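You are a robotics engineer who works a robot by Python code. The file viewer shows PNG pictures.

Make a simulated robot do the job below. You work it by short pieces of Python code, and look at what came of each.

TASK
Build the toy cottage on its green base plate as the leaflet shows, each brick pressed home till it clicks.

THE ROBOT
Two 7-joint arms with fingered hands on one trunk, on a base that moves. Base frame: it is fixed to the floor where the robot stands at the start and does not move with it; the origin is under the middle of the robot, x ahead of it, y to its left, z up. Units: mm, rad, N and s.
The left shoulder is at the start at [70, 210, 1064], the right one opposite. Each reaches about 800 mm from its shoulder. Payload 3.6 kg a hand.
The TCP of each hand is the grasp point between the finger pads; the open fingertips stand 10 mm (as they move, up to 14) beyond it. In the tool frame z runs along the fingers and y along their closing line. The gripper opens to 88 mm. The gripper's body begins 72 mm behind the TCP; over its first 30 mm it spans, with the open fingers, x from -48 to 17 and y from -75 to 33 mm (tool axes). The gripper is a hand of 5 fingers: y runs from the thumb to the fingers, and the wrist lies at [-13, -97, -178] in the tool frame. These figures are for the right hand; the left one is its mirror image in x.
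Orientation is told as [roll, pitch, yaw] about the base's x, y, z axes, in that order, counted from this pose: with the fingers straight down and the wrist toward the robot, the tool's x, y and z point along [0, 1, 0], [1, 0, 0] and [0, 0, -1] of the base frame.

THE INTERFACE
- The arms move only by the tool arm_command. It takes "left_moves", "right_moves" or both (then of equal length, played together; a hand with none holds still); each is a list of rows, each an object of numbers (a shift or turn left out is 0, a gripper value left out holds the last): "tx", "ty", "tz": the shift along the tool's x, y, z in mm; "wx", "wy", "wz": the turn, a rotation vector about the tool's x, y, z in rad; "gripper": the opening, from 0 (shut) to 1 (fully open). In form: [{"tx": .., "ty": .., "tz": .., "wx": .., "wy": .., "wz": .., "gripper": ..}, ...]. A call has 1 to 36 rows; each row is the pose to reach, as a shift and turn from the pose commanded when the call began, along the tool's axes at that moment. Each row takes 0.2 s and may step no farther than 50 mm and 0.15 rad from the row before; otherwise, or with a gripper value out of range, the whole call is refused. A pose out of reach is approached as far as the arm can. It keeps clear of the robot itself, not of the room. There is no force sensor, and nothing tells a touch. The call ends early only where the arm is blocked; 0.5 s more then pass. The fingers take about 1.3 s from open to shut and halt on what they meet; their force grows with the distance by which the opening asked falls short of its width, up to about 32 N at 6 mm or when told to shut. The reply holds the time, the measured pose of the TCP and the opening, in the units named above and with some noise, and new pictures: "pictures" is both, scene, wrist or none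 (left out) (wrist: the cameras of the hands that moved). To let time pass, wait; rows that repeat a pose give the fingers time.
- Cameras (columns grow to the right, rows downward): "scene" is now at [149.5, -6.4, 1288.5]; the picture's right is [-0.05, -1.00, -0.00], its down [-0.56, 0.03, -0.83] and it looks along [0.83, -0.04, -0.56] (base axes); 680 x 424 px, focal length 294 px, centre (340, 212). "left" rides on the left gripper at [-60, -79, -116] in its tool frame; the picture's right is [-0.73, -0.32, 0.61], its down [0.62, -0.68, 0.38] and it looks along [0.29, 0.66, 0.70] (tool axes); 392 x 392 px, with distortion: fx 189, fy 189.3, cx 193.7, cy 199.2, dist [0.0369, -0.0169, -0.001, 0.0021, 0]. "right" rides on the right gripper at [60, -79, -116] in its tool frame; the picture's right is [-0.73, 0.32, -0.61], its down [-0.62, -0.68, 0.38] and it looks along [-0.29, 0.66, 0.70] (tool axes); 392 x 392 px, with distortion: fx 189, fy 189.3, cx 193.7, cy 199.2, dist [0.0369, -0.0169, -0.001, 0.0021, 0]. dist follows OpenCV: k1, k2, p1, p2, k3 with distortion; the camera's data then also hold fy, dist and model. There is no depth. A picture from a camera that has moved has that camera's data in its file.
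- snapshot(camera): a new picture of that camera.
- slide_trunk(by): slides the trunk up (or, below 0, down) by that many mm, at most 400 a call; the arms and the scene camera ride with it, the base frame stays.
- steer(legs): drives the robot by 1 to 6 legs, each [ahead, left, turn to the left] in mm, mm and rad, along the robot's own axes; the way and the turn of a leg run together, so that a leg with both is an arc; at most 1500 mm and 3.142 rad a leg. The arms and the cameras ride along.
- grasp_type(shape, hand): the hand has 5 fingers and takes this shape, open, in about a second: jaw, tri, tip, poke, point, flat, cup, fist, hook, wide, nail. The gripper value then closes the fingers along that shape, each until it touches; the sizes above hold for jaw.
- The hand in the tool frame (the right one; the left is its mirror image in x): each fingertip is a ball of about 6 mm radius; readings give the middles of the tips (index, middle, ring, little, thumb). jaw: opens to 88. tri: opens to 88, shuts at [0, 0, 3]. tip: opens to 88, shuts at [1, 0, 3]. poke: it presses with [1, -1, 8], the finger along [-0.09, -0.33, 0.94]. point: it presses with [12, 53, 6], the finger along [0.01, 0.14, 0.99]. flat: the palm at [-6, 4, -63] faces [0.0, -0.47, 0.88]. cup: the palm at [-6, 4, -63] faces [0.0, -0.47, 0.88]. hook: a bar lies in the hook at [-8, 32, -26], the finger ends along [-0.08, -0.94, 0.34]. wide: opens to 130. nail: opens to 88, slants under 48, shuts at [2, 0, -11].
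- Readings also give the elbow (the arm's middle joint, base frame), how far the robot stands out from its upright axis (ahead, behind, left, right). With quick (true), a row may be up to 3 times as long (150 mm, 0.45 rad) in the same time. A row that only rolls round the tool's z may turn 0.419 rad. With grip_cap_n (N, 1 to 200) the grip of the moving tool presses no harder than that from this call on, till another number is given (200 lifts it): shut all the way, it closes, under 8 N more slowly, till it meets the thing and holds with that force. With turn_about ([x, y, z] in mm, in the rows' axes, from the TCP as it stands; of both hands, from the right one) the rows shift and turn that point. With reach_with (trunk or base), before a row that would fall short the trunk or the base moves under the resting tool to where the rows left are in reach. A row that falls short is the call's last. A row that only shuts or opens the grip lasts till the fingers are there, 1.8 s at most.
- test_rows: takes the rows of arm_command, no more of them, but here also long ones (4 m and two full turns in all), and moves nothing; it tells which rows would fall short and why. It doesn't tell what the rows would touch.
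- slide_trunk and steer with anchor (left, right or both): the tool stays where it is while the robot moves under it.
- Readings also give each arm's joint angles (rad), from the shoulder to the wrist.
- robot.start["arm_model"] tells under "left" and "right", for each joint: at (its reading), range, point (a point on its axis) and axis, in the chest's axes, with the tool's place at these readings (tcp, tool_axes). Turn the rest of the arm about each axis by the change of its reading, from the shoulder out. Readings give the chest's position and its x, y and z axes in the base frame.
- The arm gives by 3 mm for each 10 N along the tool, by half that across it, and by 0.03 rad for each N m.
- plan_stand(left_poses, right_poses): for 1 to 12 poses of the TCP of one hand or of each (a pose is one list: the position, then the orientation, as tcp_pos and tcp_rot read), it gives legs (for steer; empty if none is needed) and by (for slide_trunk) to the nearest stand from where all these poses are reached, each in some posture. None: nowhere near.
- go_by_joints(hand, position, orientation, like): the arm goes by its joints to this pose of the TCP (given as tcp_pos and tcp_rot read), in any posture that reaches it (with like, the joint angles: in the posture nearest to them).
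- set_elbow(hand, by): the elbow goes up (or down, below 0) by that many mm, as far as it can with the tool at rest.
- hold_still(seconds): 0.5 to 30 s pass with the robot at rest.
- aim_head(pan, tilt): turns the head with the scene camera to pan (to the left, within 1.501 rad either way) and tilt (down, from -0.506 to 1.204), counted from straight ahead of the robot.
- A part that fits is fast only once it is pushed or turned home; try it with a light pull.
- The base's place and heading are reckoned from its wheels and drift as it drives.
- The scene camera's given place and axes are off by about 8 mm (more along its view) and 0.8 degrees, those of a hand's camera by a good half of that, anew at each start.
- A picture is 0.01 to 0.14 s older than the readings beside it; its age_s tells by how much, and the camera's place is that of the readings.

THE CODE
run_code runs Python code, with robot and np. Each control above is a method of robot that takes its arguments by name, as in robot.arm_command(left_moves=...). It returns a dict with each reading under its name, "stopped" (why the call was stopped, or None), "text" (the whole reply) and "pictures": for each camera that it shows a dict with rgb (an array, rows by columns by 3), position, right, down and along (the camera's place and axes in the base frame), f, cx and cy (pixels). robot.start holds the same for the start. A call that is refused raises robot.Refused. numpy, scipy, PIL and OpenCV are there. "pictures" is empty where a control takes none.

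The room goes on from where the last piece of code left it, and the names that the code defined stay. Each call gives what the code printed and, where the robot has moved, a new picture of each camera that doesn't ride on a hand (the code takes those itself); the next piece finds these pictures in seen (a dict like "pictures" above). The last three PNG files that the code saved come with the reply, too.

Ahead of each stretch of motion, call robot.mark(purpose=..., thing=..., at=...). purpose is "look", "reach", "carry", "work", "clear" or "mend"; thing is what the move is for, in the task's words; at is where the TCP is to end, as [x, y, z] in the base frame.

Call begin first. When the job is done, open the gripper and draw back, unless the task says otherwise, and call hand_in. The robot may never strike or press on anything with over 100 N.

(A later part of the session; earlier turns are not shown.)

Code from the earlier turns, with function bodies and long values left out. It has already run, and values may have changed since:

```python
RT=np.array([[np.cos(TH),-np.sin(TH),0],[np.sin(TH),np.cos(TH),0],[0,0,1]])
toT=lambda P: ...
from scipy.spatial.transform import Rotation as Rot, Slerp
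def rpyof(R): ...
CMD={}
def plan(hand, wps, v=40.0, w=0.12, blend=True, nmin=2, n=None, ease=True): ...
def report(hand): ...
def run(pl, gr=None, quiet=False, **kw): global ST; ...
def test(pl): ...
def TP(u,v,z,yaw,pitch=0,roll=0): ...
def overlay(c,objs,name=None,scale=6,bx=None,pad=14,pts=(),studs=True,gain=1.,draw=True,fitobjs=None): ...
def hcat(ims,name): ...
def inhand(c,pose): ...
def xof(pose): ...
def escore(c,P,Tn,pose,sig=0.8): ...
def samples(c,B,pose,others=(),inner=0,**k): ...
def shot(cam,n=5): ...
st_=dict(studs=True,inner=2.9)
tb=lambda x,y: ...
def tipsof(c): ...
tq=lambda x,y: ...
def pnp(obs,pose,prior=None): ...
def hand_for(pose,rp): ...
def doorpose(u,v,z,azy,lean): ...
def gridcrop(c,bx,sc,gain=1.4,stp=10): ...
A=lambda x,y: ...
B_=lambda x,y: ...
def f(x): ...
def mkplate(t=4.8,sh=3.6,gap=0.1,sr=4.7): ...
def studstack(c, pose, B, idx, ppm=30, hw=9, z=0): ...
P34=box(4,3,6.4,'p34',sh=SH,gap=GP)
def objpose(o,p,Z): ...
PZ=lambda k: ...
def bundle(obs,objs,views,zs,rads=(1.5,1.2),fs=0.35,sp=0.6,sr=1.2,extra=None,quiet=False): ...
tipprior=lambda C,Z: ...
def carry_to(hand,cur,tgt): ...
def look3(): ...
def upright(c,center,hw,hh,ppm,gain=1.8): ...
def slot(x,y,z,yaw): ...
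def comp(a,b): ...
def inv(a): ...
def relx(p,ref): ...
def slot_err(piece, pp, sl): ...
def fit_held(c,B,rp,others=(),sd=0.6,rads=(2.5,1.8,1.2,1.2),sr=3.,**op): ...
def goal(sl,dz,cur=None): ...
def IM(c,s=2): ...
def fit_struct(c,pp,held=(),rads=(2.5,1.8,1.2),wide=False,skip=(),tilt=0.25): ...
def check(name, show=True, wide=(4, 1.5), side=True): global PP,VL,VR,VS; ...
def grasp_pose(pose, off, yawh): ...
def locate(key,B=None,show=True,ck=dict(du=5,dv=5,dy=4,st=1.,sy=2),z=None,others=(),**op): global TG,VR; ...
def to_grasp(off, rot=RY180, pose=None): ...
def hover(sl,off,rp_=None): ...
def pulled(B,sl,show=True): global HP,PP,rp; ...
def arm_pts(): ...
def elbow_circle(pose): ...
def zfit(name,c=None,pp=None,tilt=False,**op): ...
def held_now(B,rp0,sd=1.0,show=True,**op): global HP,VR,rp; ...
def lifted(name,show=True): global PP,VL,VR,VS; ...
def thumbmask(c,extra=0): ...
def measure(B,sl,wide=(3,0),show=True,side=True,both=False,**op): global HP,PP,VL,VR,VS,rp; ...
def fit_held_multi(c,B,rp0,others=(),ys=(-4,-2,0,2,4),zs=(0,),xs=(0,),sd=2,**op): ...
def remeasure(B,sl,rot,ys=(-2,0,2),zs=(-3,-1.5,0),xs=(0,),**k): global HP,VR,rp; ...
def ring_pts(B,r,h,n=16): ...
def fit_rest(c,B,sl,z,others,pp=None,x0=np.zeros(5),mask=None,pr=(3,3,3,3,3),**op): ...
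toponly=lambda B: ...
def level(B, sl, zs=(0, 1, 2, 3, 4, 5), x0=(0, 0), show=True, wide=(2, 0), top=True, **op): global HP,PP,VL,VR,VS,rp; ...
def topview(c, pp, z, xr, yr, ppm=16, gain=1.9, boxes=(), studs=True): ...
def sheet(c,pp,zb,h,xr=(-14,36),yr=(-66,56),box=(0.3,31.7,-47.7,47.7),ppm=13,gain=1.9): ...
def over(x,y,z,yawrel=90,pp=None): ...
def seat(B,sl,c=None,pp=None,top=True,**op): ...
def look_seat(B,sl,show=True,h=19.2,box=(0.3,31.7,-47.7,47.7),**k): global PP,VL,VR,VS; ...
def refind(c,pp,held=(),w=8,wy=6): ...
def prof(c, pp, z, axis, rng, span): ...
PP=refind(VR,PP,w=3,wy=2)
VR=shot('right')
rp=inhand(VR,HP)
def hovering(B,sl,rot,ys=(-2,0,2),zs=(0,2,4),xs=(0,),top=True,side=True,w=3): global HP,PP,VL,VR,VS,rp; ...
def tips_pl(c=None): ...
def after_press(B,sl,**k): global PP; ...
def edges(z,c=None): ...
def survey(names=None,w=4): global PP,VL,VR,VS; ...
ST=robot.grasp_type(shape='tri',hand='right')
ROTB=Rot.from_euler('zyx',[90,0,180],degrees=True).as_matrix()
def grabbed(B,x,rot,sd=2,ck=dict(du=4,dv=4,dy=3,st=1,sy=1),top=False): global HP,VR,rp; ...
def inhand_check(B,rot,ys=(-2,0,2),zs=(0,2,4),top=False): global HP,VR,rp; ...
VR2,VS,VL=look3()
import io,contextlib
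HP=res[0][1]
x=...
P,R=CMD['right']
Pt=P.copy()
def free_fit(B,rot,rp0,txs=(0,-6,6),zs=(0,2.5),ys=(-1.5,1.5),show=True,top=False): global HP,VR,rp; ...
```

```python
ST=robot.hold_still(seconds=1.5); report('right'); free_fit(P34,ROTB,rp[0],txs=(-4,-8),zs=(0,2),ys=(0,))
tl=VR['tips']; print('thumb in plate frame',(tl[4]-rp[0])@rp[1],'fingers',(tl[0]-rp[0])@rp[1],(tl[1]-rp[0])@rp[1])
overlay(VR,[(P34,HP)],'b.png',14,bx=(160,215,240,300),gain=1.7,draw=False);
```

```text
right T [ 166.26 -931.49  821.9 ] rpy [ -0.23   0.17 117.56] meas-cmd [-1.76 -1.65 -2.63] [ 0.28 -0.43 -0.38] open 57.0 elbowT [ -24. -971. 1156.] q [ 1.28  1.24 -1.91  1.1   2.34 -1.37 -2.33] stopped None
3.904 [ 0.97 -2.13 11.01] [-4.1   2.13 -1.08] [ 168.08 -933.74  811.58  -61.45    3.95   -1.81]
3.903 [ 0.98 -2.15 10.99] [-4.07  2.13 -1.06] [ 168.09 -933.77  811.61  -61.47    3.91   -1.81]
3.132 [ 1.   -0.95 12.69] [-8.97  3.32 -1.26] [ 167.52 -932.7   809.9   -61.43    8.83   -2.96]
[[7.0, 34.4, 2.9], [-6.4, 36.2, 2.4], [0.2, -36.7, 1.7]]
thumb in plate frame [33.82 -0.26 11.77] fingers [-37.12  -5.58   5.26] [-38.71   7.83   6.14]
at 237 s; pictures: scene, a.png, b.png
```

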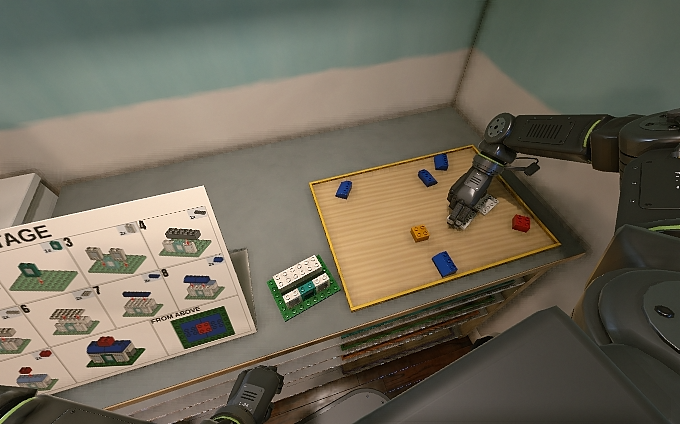

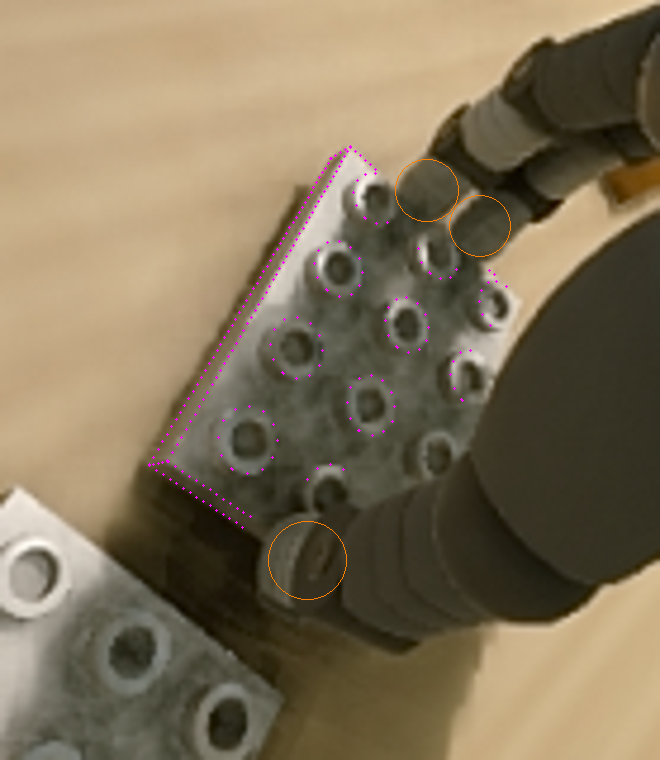

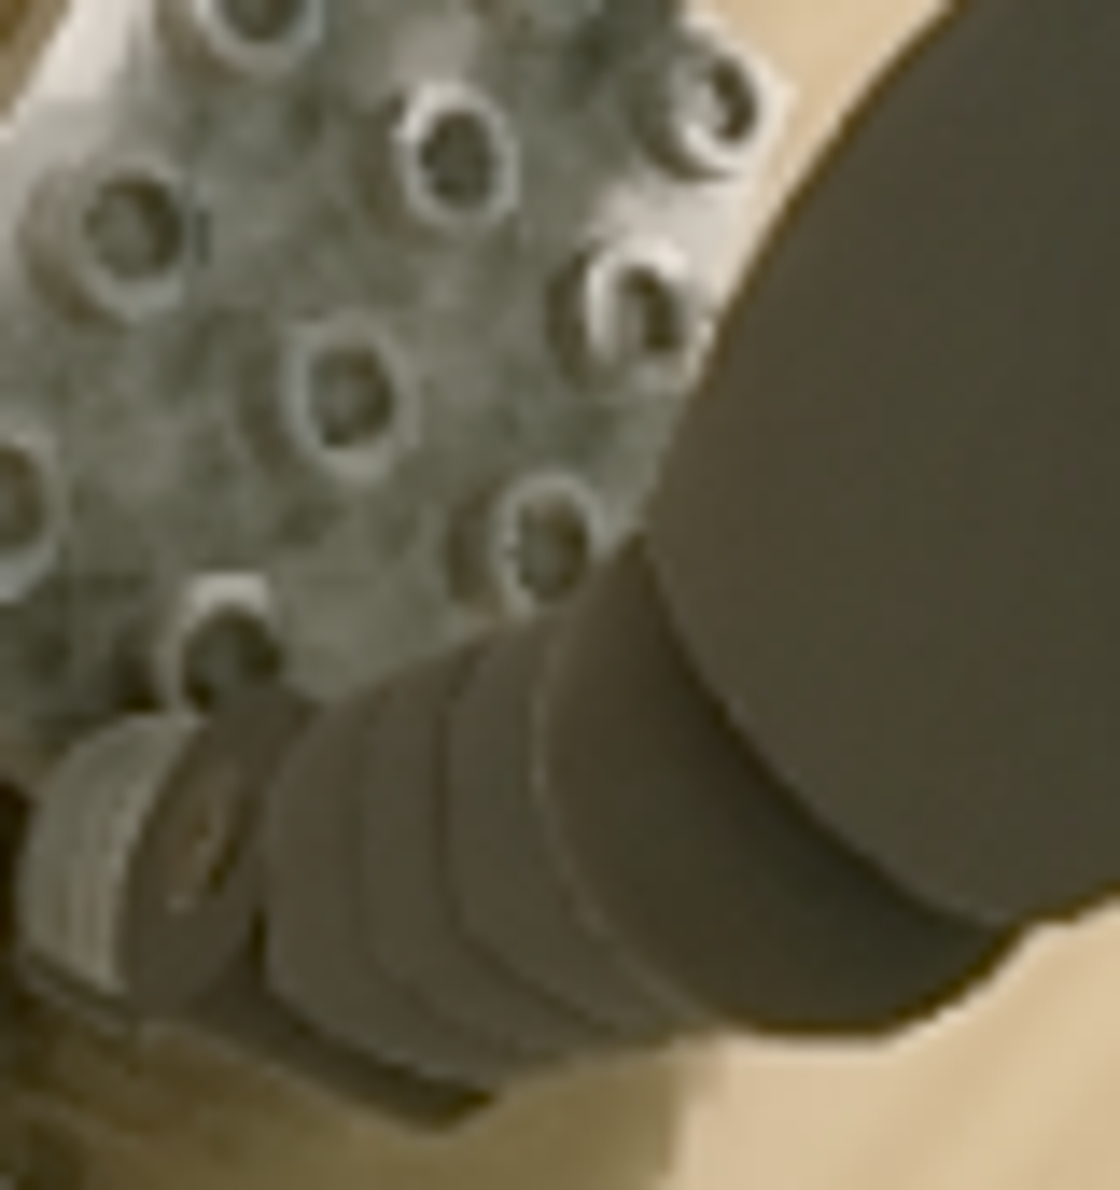

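```python
slP1=slot(0,24,38.4,180); slP2=slot(0,-24,38.4,180)
P,R=CMD['right']; gh=hover(slP1,[0,0,12]); g0=hover(slP1,[0,-60,24]); print(toT(gh[0]),np.degrees(rpyof(RT.T@gh[1])))
pl=plan('right',[(P+[0,0,22],R),TP(150,-820,856,80),TP(135,-680,868,42),g0,hover(slP1,[0,-8,20]),gh],v=30,w=0.125); print(len(pl))
for p_,R_ in pl[-7:]: e,w=slot_err((p_+R_@rp[0],R_@rp[1]),PP,slP1); print(e.round(1),w.round(1))
r_=test({'right':pl})
if 'every row is in reach' in r_['text']:
    robot.mark(purpose='carry',thing='white 3x4 plate',at=[float(a) for a in hover(slP1,[0,0,0])[0]])
    run({'right':pl}); hovering(P34,slP1,None,ys=(-2,0,2),zs=(0,2),top=False); IM(VR).save('b.png')
```

```text
[ 119.05 -499.88  867.31] [-1.97  4.08 11.36]
19
[ -17.3 -150.9   15.8] [ 2.2 -2.6 23.1]
[ -12.1 -123.5   18.3] [ 1.6 -1.8 16.1]
[ -6.9 -96.   20.8] [ 0.9 -1.   9.1]
[ -2.3 -68.1  22.6] [ 0.2 -0.2  2.1]
[ -0.2 -39.5  22.3] [ 0. -0.  0.]
[  0.  -10.9  18.3] [ 0. -0.  0.]
[-0.  0. 12.] [ 0. -0.  0.]
every row is in reach
right fingertips at the last pose, as now bent (base frame): [[807.0, -396.0, 862.0], [819.0, -404.0, 862.0], [808.0, -443.0, 916.0], [814.0, -448.0, 921.0], [773.0, -459.0, 867.0]]
right T [ 117.71 -502.14  867.7 ] rpy [-1.72  3.78 11.39] meas-cmd [-1.34 -2.26  0.39] [ 0.31 -0.25  0.01] open 56.1 elbowT [ 120. -776. 1174.] q [ 1.51  0.45 -2.1   2.22  0.61 -1.39  1.96] stopped None
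4.7338 [ 1.56 -2.21 11.94] [0.06 1.78 0.2 ]
4.7333 [ 1.57 -2.24 11.9 ] [0.09 1.79 0.2 ]
4.7332 [ 1.55 -2.19 11.96] [0.05 1.79 0.19]
4.0806 [ 2.   -3.02 11.04] [-3.04  2.21 -1.05]
plate [ 121.29 -523.27  805.6    12.64    0.23    0.34] | arm [-1.07 -1.76 -0.09] [[7.0, 34.4, 2.9], [-6.4, 36.2, 2.4], [0.2, -36.7, 1.7]]
PIECE-SLOT shift [-1.26 -0.19 10.78] turn [ 1.88 -0.61 -0.49]
at 242 s; pictures: scene, a.png, b.png
```

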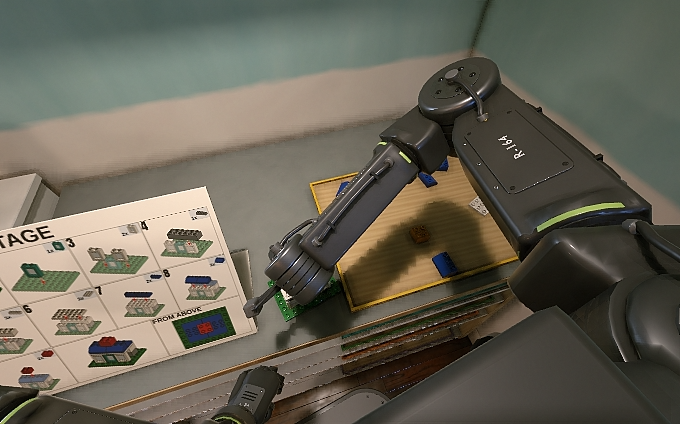

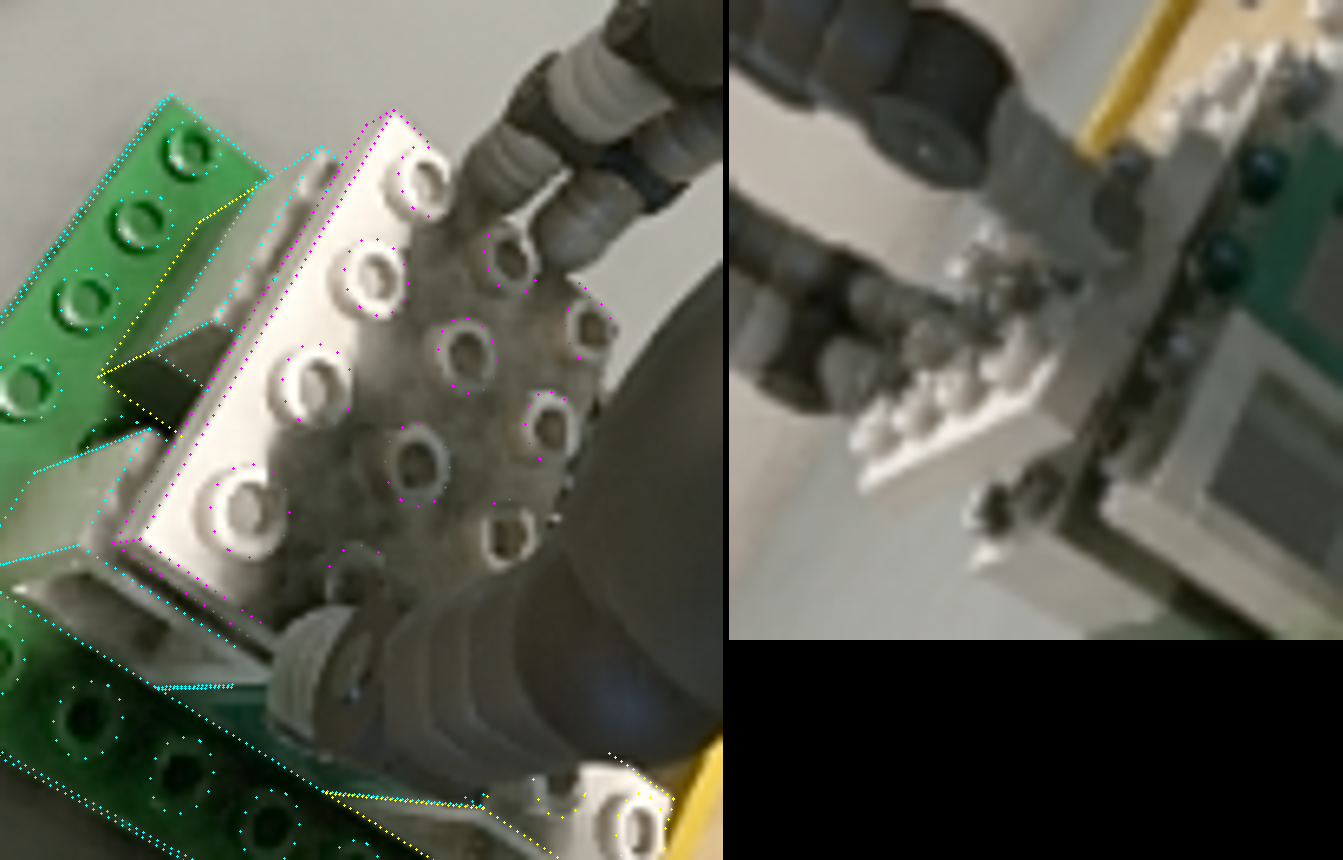

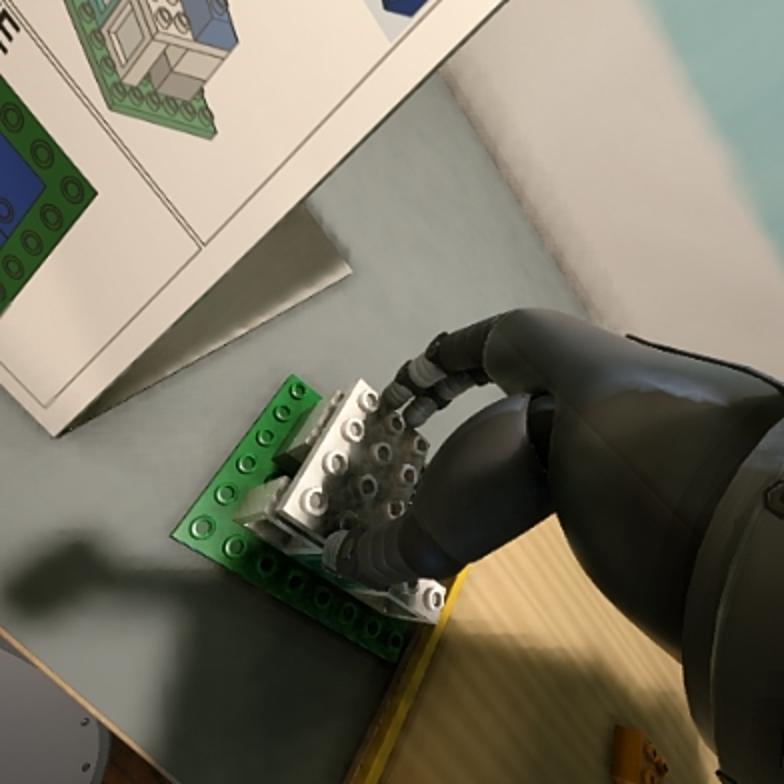

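```python
g=goal(slP1,5.3)
run({'right':plan('right',[g],n=2)}); hovering(P34,slP1,None,ys=(-1.5,0,1.5),zs=(0,1.5),top=False)
```

```text
right T [ 118.6  -500.64  861.2 ] rpy [-3.61  4.01 11.68] meas-cmd [-1.64 -1.7  -0.58] [ 0.38 -0.58 -0.06] open 56.1 elbowT [ 125. -757. 1185.] q [ 1.57  0.39 -2.16  2.2   0.64 -1.36  2.  ] stopped None
4.2835 [ 1.43 -2.17 12.  ] [-0.04 -0.56  0.09]
4.2810 [ 1.45 -2.21 11.94] [ 0.01 -0.57  0.09]
4.2802 [ 1.44 -2.2  11.96] [ 0.   -0.56  0.09]
4.2801 [ 1.44 -2.19 11.97] [-0.01 -0.56  0.1 ]
plate [ 120.01 -524.83  806.89   12.77    0.26    0.16] | arm [-1.76 -2.07 -0.28] [[7.0, 34.4, 2.9], [-6.4, 36.2, 2.4], [0.2, -36.7, 1.7]]
PIECE-SLOT shift [0.37 0.05 4.56] turn [-0.47 -0.24 -0.02]
at 243 s; pictures: scene, a.png
```

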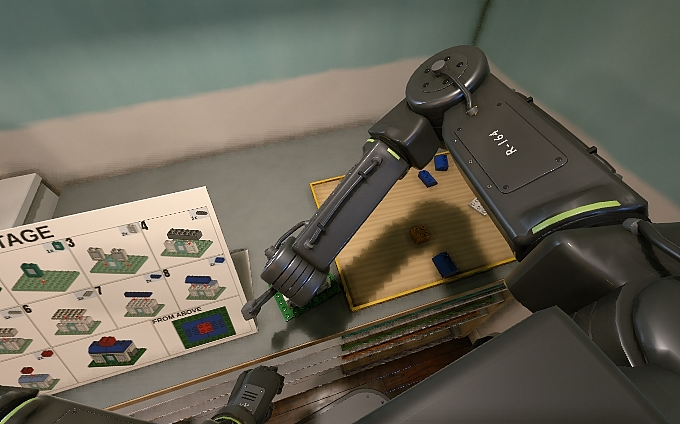

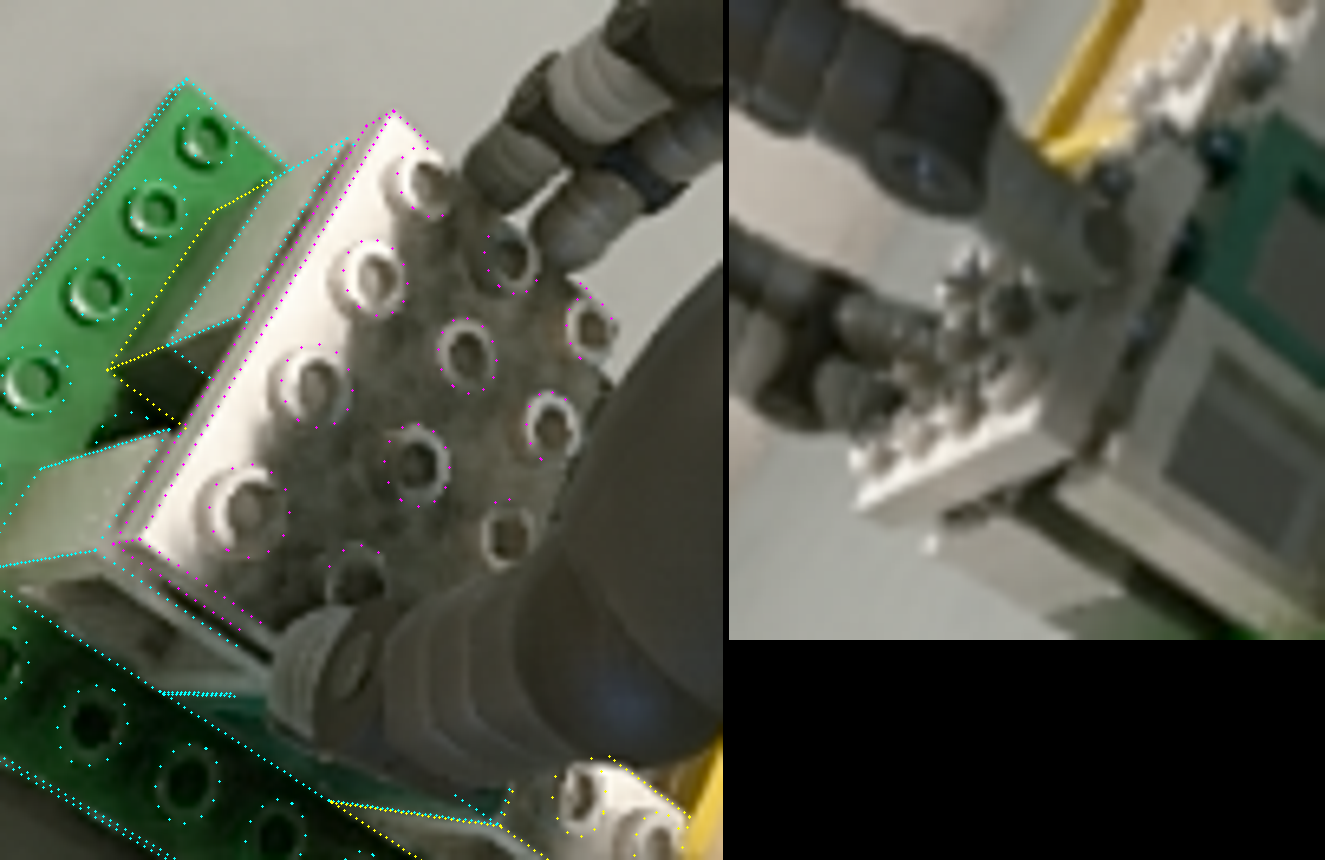

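```python
P,R=CMD['right']; ex,ey=PP[1][:,0],PP[1][:,1]; d_=-0.4*ex
run({'right':[(P+d_+[0,0,z],R) for z in (-1.3,-3.3)]}); level(P34,slP1,zs=(1,2,3,4,5),top=False); seat(P34,slP1,top=False); tips_pl();
```

```text
right T [ 118.55 -501.84  857.9 ] rpy [-3.5   4.18 11.62] meas-cmd [-1.3  -2.82 -0.58] [ 0.46 -0.38 -0.12] open 56.1 elbowT [ 125. -753. 1200.] q [ 1.61  0.35 -2.21  2.19  0.65 -1.32  2.05] stopped None
z 1 xy [ 1.08 -0.82] yaw -0.14 score 3.573
z 2 xy [ 0.69 -0.44] yaw -0.06 score 3.776
z 3 xy [ 0.2  -0.06] yaw -0.11 score 3.901
z 4 xy [-0.31  0.32] yaw -0.22 score 3.971
z 5 xy [-0.77  0.72] yaw -0.27 score 3.900
plate [ 120.62 -525.04  805.53   12.57    0.16    0.17] arm [-1.38 -2.76 -0.61] in hand [ 1.52 -2.4   9.97] [[7.0, 34.4, 2.9], [-6.4, 36.2, 2.4], [0.2, -36.7, 1.7]]
SEAT dz 3.69 tilt x -0.91 y -0.34 sd [0.07 0.17 0.14] corners [(1, 1, 3.5), (1, -1, 4.3), (-1, 1, 3.1), (-1, -1, 3.9)]
tcp [ 2.76 23.4  52.26] tips [[37.0, 29.6, 46.6], [38.6, 16.3, 47.8], [0.1, 5.5, 100.7], [-34.0, 24.1, 53.1]]
at 244 s; pictures: scene, a.png
```

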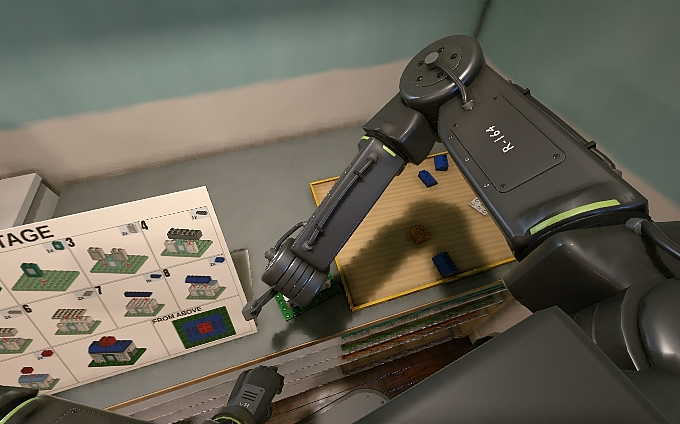

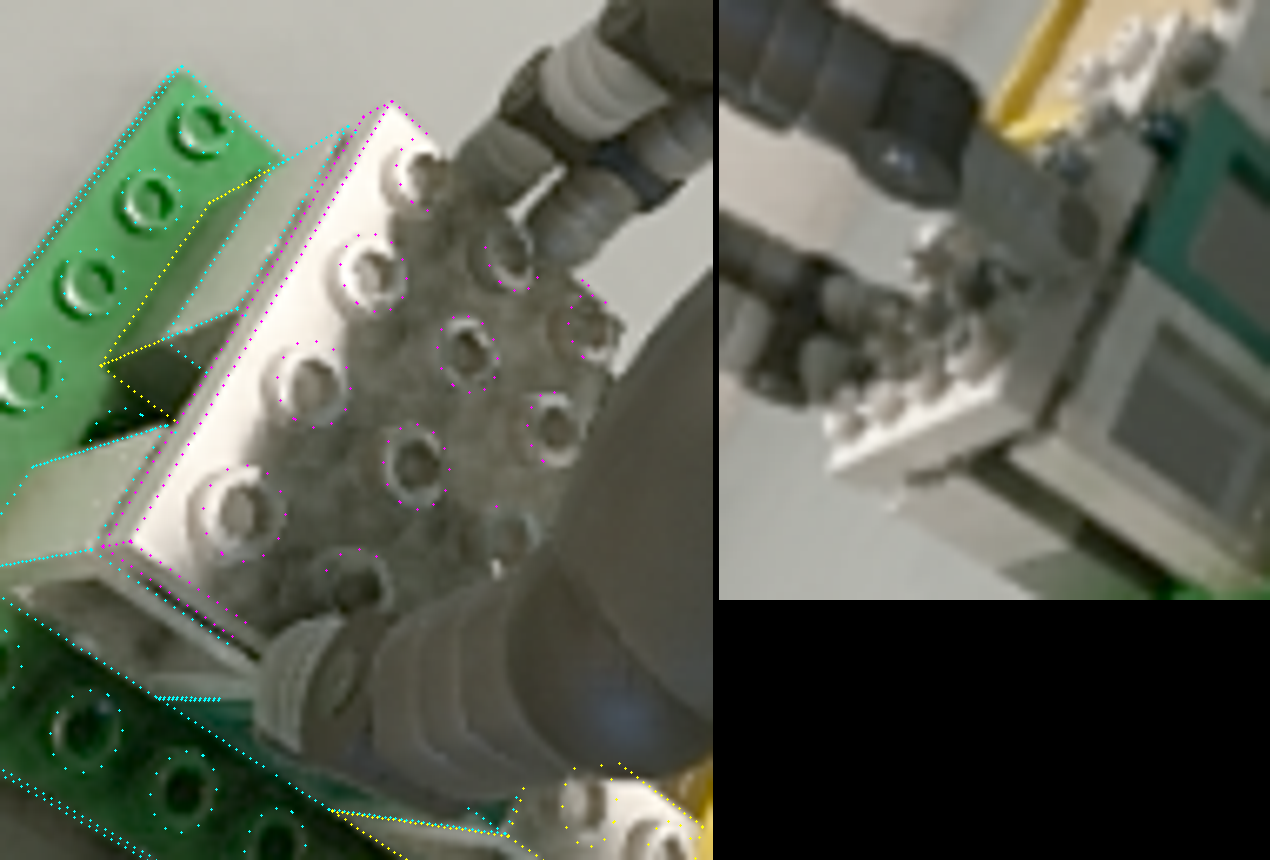

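```python
P,R=CMD['right']
robot.mark(purpose='work',thing='white 3x4 plate',at=[float(a) for a in P+[0,0,-4]])
run({'right':[(P+[0,0,z],R) for z in (-2,-4)]}); level(P34,slP1,zs=(1,2,3,4),top=False); seat(P34,slP1,top=False); tips_pl();
```

```text
right T [ 119.79 -499.98  855.6 ] rpy [-3.44  4.35 11.73] meas-cmd [-0.06 -0.95  1.12] [ 0.48 -0.2  -0.01] open 56.3 elbowT [ 125. -750. 1194.] q [ 1.61  0.35 -2.21  2.18  0.65 -1.32  2.04] stopped None
z 1 xy [ 0.63 -0.83] yaw -0.54 score 3.691
z 2 xy [ 0.47 -0.49] yaw -0.52 score 3.913
z 3 xy [-0.01 -0.1 ] yaw -0.48 score 4.038
z 4 xy [-0.55  0.31] yaw -0.48 score 4.061
plate [ 119.62 -523.67  806.79   12.61    0.2     0.16] arm [-0.91 -1.    1.66] in hand [ 1.25 -3.47  7.66] [[7.0, 34.4, 2.9], [-6.9, 34.7, 3.2], [0.1, -36.9, 2.1]]
SEAT dz 3.56 tilt x -0.68 y -1.06 sd [0.08 0.18 0.15] corners [(1, 1, 3.9), (1, -1, 4.4), (-1, 1, 2.7), (-1, -1, 3.3)]
tcp [ 3.48 23.49 49.84] tips [[37.6, 29.8, 43.9], [37.8, 15.9, 44.5], [1.1, 5.6, 98.3], [-33.5, 24.0, 50.5]]
at 245 s; pictures: scene, a.png
```

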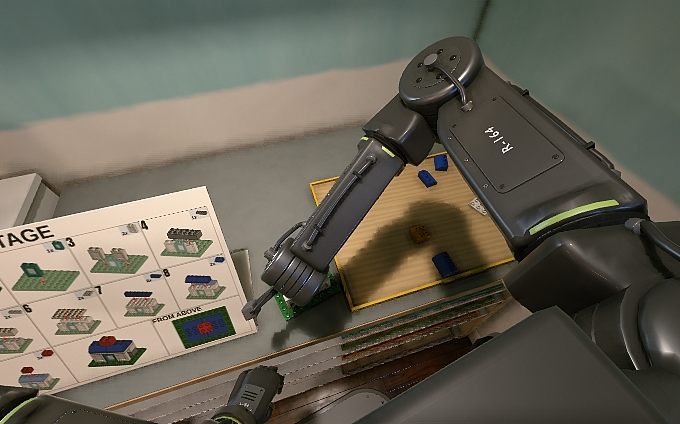

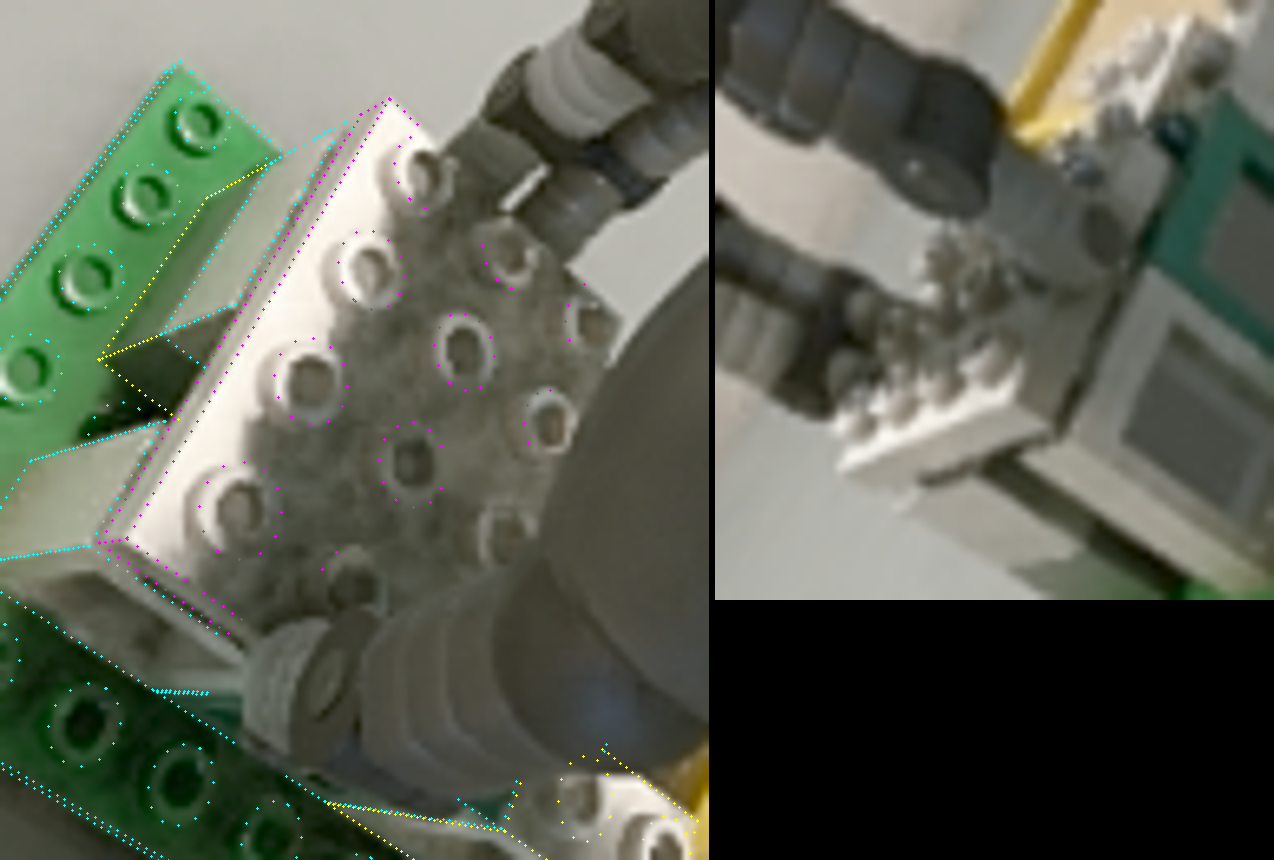

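```python
P,R=CMD['right']; gh=over(0.5,24,68,0); print(toT(gh[0]),toT(P))
ps=[(P+[0,0,1.5],R),(P+[0,0,2],R),(P+[0,0,12],R),gh,gh]
r_=test({'right':ps+[over(0.5,24,50,0)]})
robot.mark(purpose='work',thing='white 3x4 plate',at=[float(a) for a in over(0.5,24,56,0)[0]])
run({'right':ps},{'right':[0.74,0.82,0.82,0.80,0.06]},grip_cap_n=200)
level(P34,slP1,zs=(2,3,4,5),top=False); seat(P34,slP1,top=False); tips_pl();
```

```text
[ 115.14 -500.27  874.86] [ 119.85 -499.03  854.48]
every row is in reach
right fingertips at the last pose, as now bent (base frame): [[804.0, -399.0, 854.0], [816.0, -407.0, 854.0], [805.0, -449.0, 903.0], [812.0, -455.0, 909.0], [770.0, -463.0, 854.0]]
right T [ 114.04 -502.49  873.9 ] rpy [ 0.34 -0.46 12.48] meas-cmd [-1.11 -2.23 -0.96] [ 0.44 -0.37 -0.13] open 4.1 elbowT [ 124. -764. 1199.] q [ 1.61  0.41 -2.21  2.29  0.52 -1.36  2.11] stopped None
z 2 xy [ 0.3  -0.19] yaw -0.20 score 4.401
z 3 xy [-0.1   0.11] yaw -0.28 score 4.508
z 4 xy [-0.59  0.43] yaw -0.25 score 4.470
z 5 xy [-1.11  0.75] yaw -0.20 score 4.391
plate [ 120.16 -525.39  806.25   12.75    0.15    0.36] arm [-1.57 -2.63 -0.59] in hand [ 0.58  1.78 26.86] [[7.5, 7.8, 3.1], [-7.8, 7.2, 2.8], [-0.1, -6.8, 1.7]]
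SEAT dz 3.23 tilt x -0.46 y -1.05 sd [0.1  0.19 0.16] corners [(1, 1, 3.6), (1, -1, 4.0), (-1, 1, 2.5), (-1, -1, 2.8)]
tcp [-2.18 23.54 68.24] tips [[5.7, 31.0, 65.2], [5.0, 15.7, 65.5], [-8.5, 2.6, 115.1], [-9.0, 23.5, 66.5]]
at 249 s; pictures: scene, a.png
```

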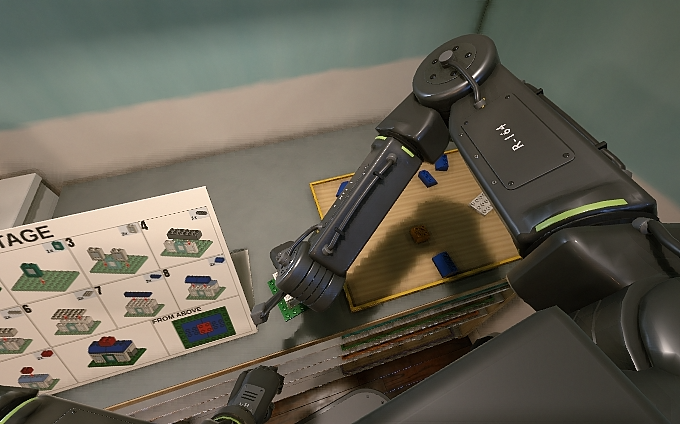

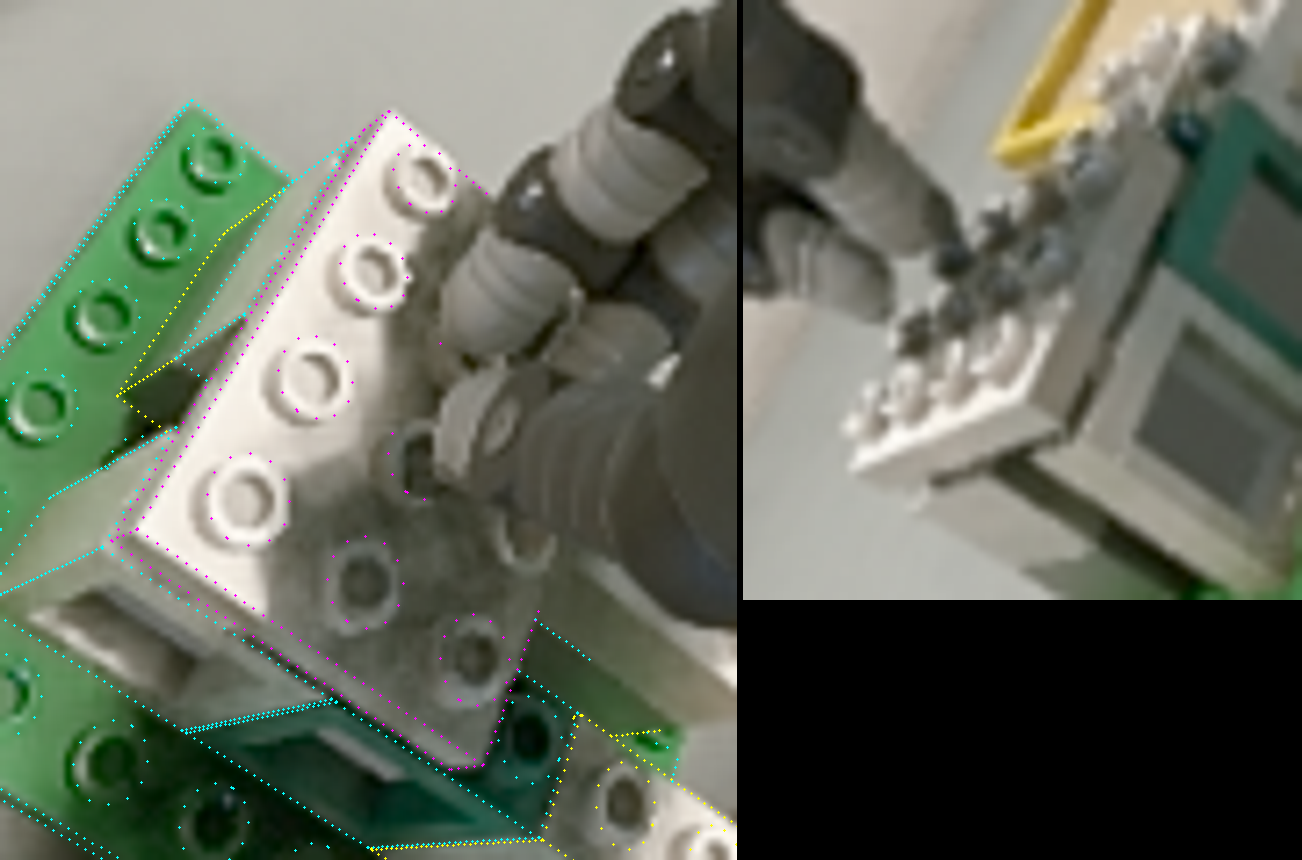

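```python
P,R=CMD['right']; ex,ey=PP[1][:,0],PP[1][:,1]; d_=2.7*ex+0.3*ey
run({'right':[(P+d_+[0,0,z],R) for z in (-4,-9,-14,-19,-23,-26.5)]})
after_press(P34,slP1);
```

```text
right T [ 115.   -501.06  864.3 ] rpy [ 0.63 -0.46 12.65] meas-cmd [-2.71 -1.69 15.95] [ 0.72 -0.31  0.05] open 4.9 elbowT [ 123. -766. 1191.] q [ 1.59  0.4  -2.23  2.25  0.5  -1.33  2.12] stopped None
plate [ 120.65 -524.44  806.19   12.66    0.25    0.49] arm [-3.23 -1.45 16.2 ]
SEAT dz 0.46 tilt x -1.86 y -0.52 sd [0.12 0.24 0.17] corners [(1, 1, -0.0), (1, -1, 1.5), (-1, 1, -0.6), (-1, -1, 0.9)]
SEAT dz 0.00 tilt x -0.88 y -0.46 sd [0.1  0.21 0.16] corners [(1, 1, -0.1), (1, -1, 0.6), (-1, 1, -0.6), (-1, -1, 0.1)]
tcp [-1.56 25.25 58.38] tips [[8.4, 32.3, 54.5], [6.7, 18.7, 55.7], [-8.7, 4.2, 104.4], [-9.0, 24.5, 56.1]]
at 251 s; pictures: scene, a.png
```

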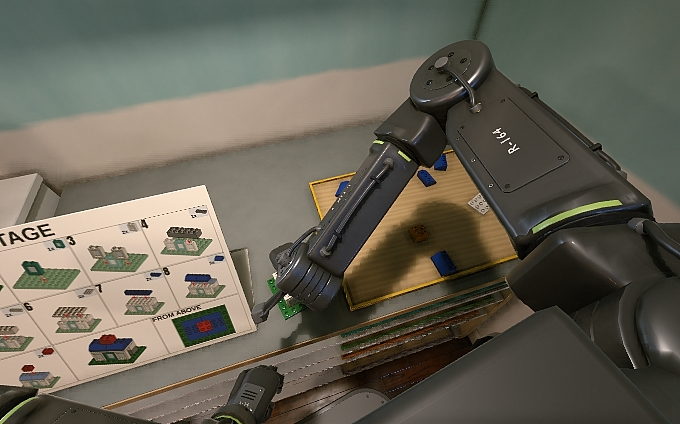

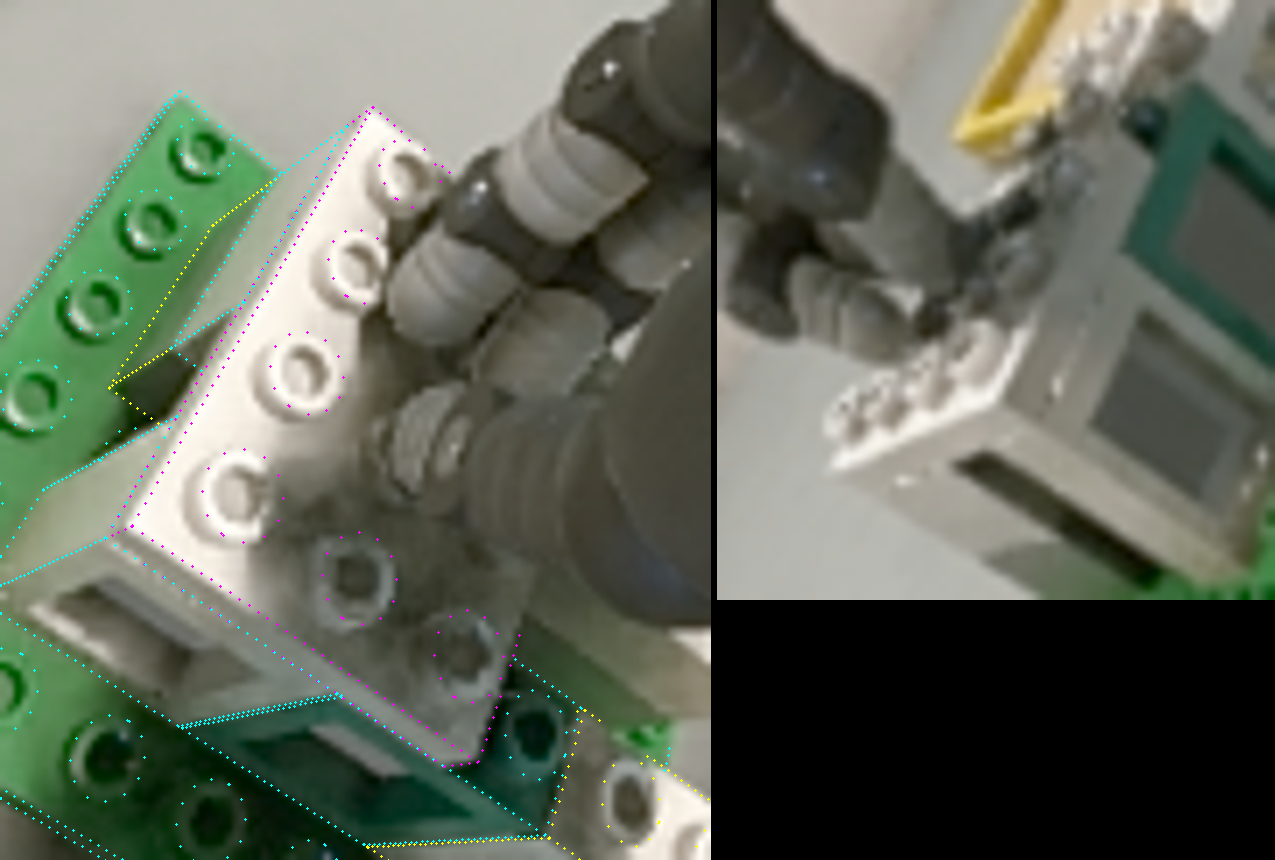

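```python
P,R=CMD['right']; d_=-7.0*ey
run({'right':[(P+[0,0,13],R),(P+[0,0,26],R),(P+d_+[0,0,28],R)]})
after_press(P34,slP1);
a=topview(VR,PP,44.8,(-36,36),(-20,52),ppm=11,gain=1.3,studs=False,boxes=[(-31.7,31.7,0.3,47.7)]); b=topview(VR,PP,38.4,(-36,36),(-52,52),ppm=11,gain=1.5,studs=False,boxes=[(-31.7,-16.3,y-15.7,y+15.7) for y in (-32,0,32)]+[(0.3,31.7,-47.7,47.7)]); hcat([a,b],'b.png')
```

```text
right T [ 120.49 -507.18  875.9 ] rpy [ 0.29 -0.57 12.54] meas-cmd [ 1.24 -0.98 -0.41] [ 0.4  -0.5  -0.07] open 5.2 elbowT [ 122. -776. 1203.] q [ 1.64  0.43 -2.23  2.29  0.52 -1.34  2.11] stopped None
plate [ 119.82 -524.62  806.74   12.56    0.39    0.63] arm [ 0.44 -1.8   0.11]
SEAT dz -0.27 tilt x -1.68 y -0.37 sd [0.09 0.19 0.14] corners [(1, 1, -0.8), (1, -1, 0.6), (-1, 1, -1.2), (-1, -1, 0.2)]
SEAT dz -0.14 tilt x -1.85 y -0.21 sd [0.08 0.19 0.14] corners [(1, 1, -0.8), (1, -1, 0.7), (-1, 1, -1.0), (-1, -1, 0.5)]
tcp [ 2.06 16.38 70.03] tips [[10.0, 22.9, 67.3], [11.1, 9.0, 65.9], [-5.2, -4.1, 116.2], [-7.1, 16.9, 68.6]]
at 252 s; pictures: scene, a.png, b.png
```

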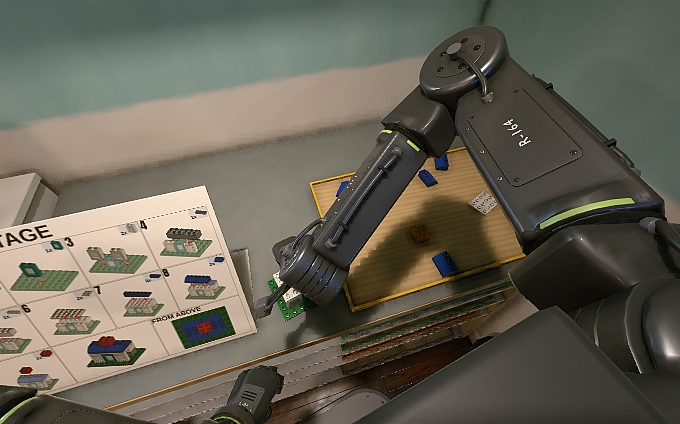

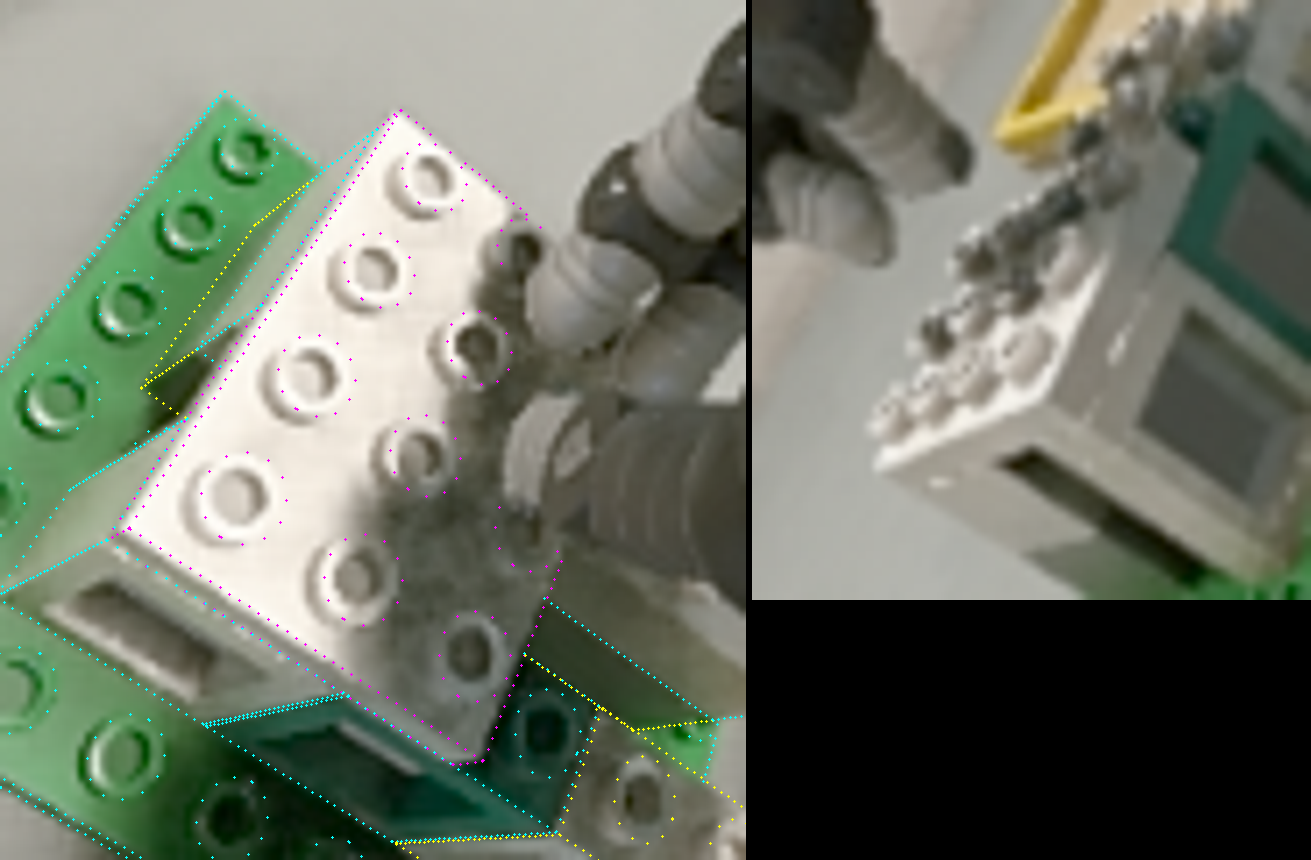

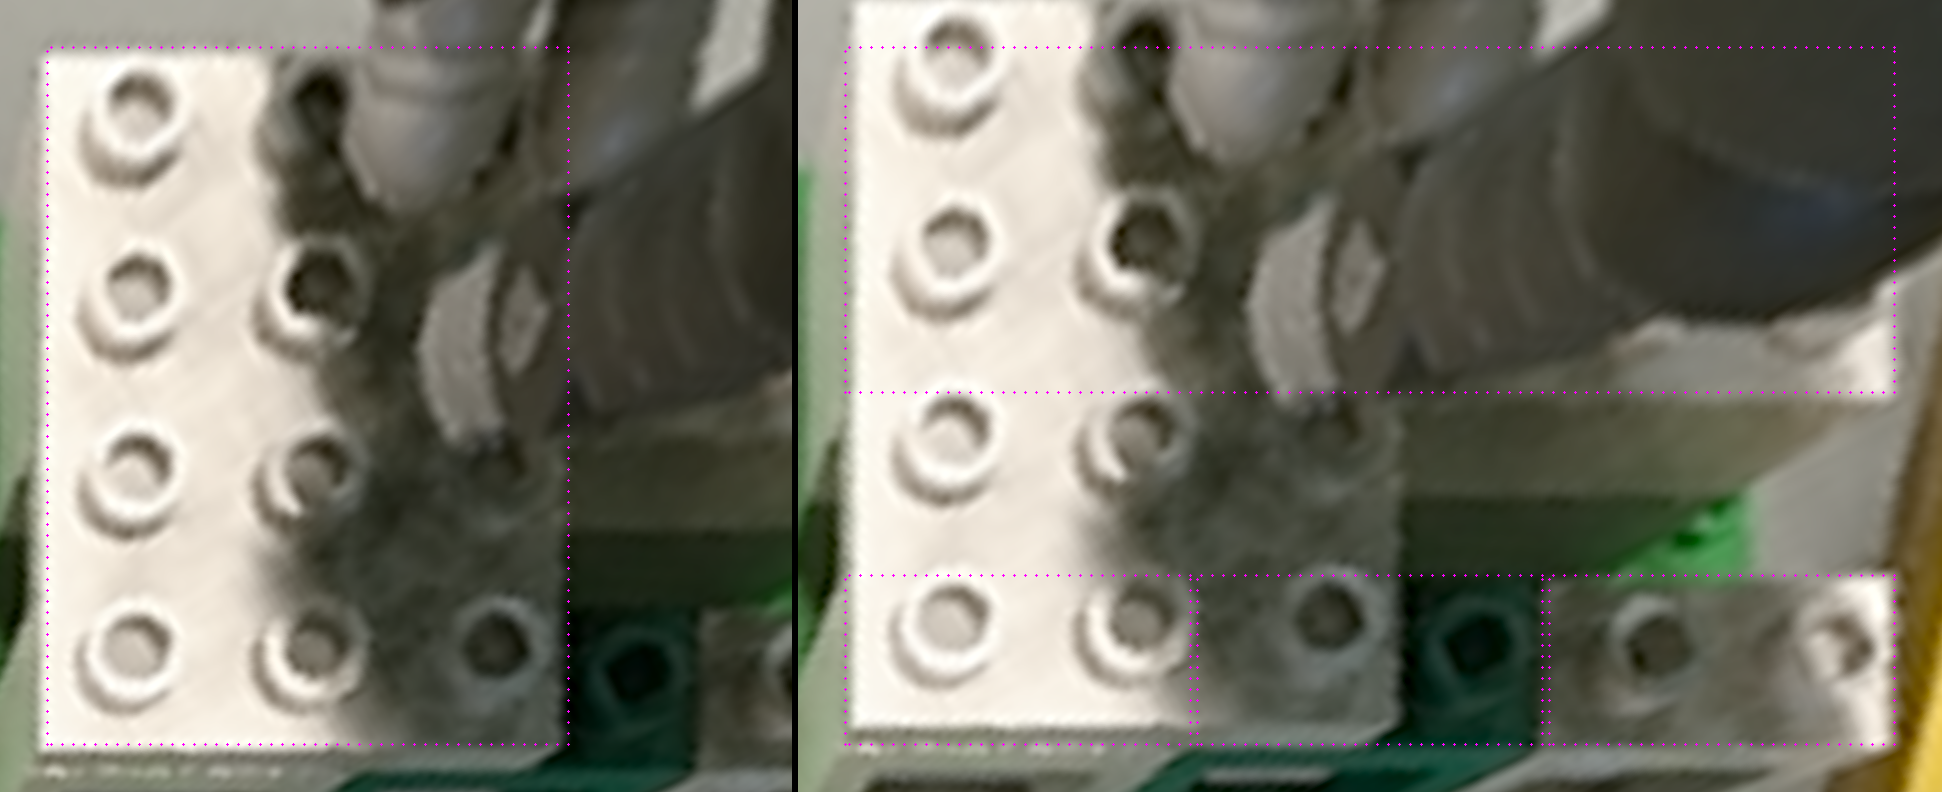

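```python
V_before,PP_before,VL_before=VR,PP,VL
P,R=CMD['right']; Ph=P.copy(); d_=-1.5*ex-0.5*ey
run({'right':[(P+d_+[0,0,z],R) for z in (-6,-13,-19,-23,-26)]})
print(np.array(ST['right_fingertips'])[[0,1,4]].tolist())
run({'right':[(P+k*d_+[0,0,z],R) for k,z in ((1,-13),(1,-2),(0,0))]})
after_press(P34,slP1);
o=[(P34,comp(PP,slP1))]
hcat([overlay(VL_before,o,None,800,gain=1.5,pad=6,draw=False),overlay(VL,o,None,800,gain=1.5,pad=6,draw=False)],'b.png')
```

```text
right T [ 120.08 -507.9   864.4 ] rpy [ 0.4  -1.49 12.36] meas-cmd [ 2.18 -0.87 14.09] [ 0.71 -1.37 -0.24] open 5.8 elbowT [ 121. -771. 1194.] q [ 1.59  0.41 -2.25  2.26  0.46 -1.33  2.13] stopped None
[[7.1, 5.4, 2.0], [-8.1, 6.1, 2.4], [1.1, -9.5, 2.4]]
right T [ 119.02 -508.13  876.4 ] rpy [ 0.34 -0.46 12.54] meas-cmd [-0.23 -1.92  0.09] [ 0.44 -0.37 -0.07] open 8.1 elbowT [ 122. -773. 1205.] q [ 1.62  0.43 -2.22  2.29  0.52 -1.34  2.1 ] stopped None
plate [ 121.72 -524.62  806.96   12.63    0.35    0.58] arm [ 0.25 -1.93  0.52]
SEAT dz -0.57 tilt x -1.03 y -0.32 sd [0.09 0.19 0.14] corners [(1, 1, -0.8), (1, -1, 0.0), (-1, 1, -1.2), (-1, -1, -0.3)]
SEAT dz -0.60 tilt x -0.93 y -0.34 sd [0.08 0.18 0.14] corners [(1, 1, -0.8), (1, -1, -0.0), (-1, 1, -1.2), (-1, -1, -0.4)]
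tcp [ 1.48 17.17 70.13] tips [[11.1, 24.0, 66.9], [10.6, 10.5, 67.8], [-5.7, -3.4, 116.3], [-6.9, 17.7, 68.4]]
at 255 s; pictures: scene, a.png, b.png
```

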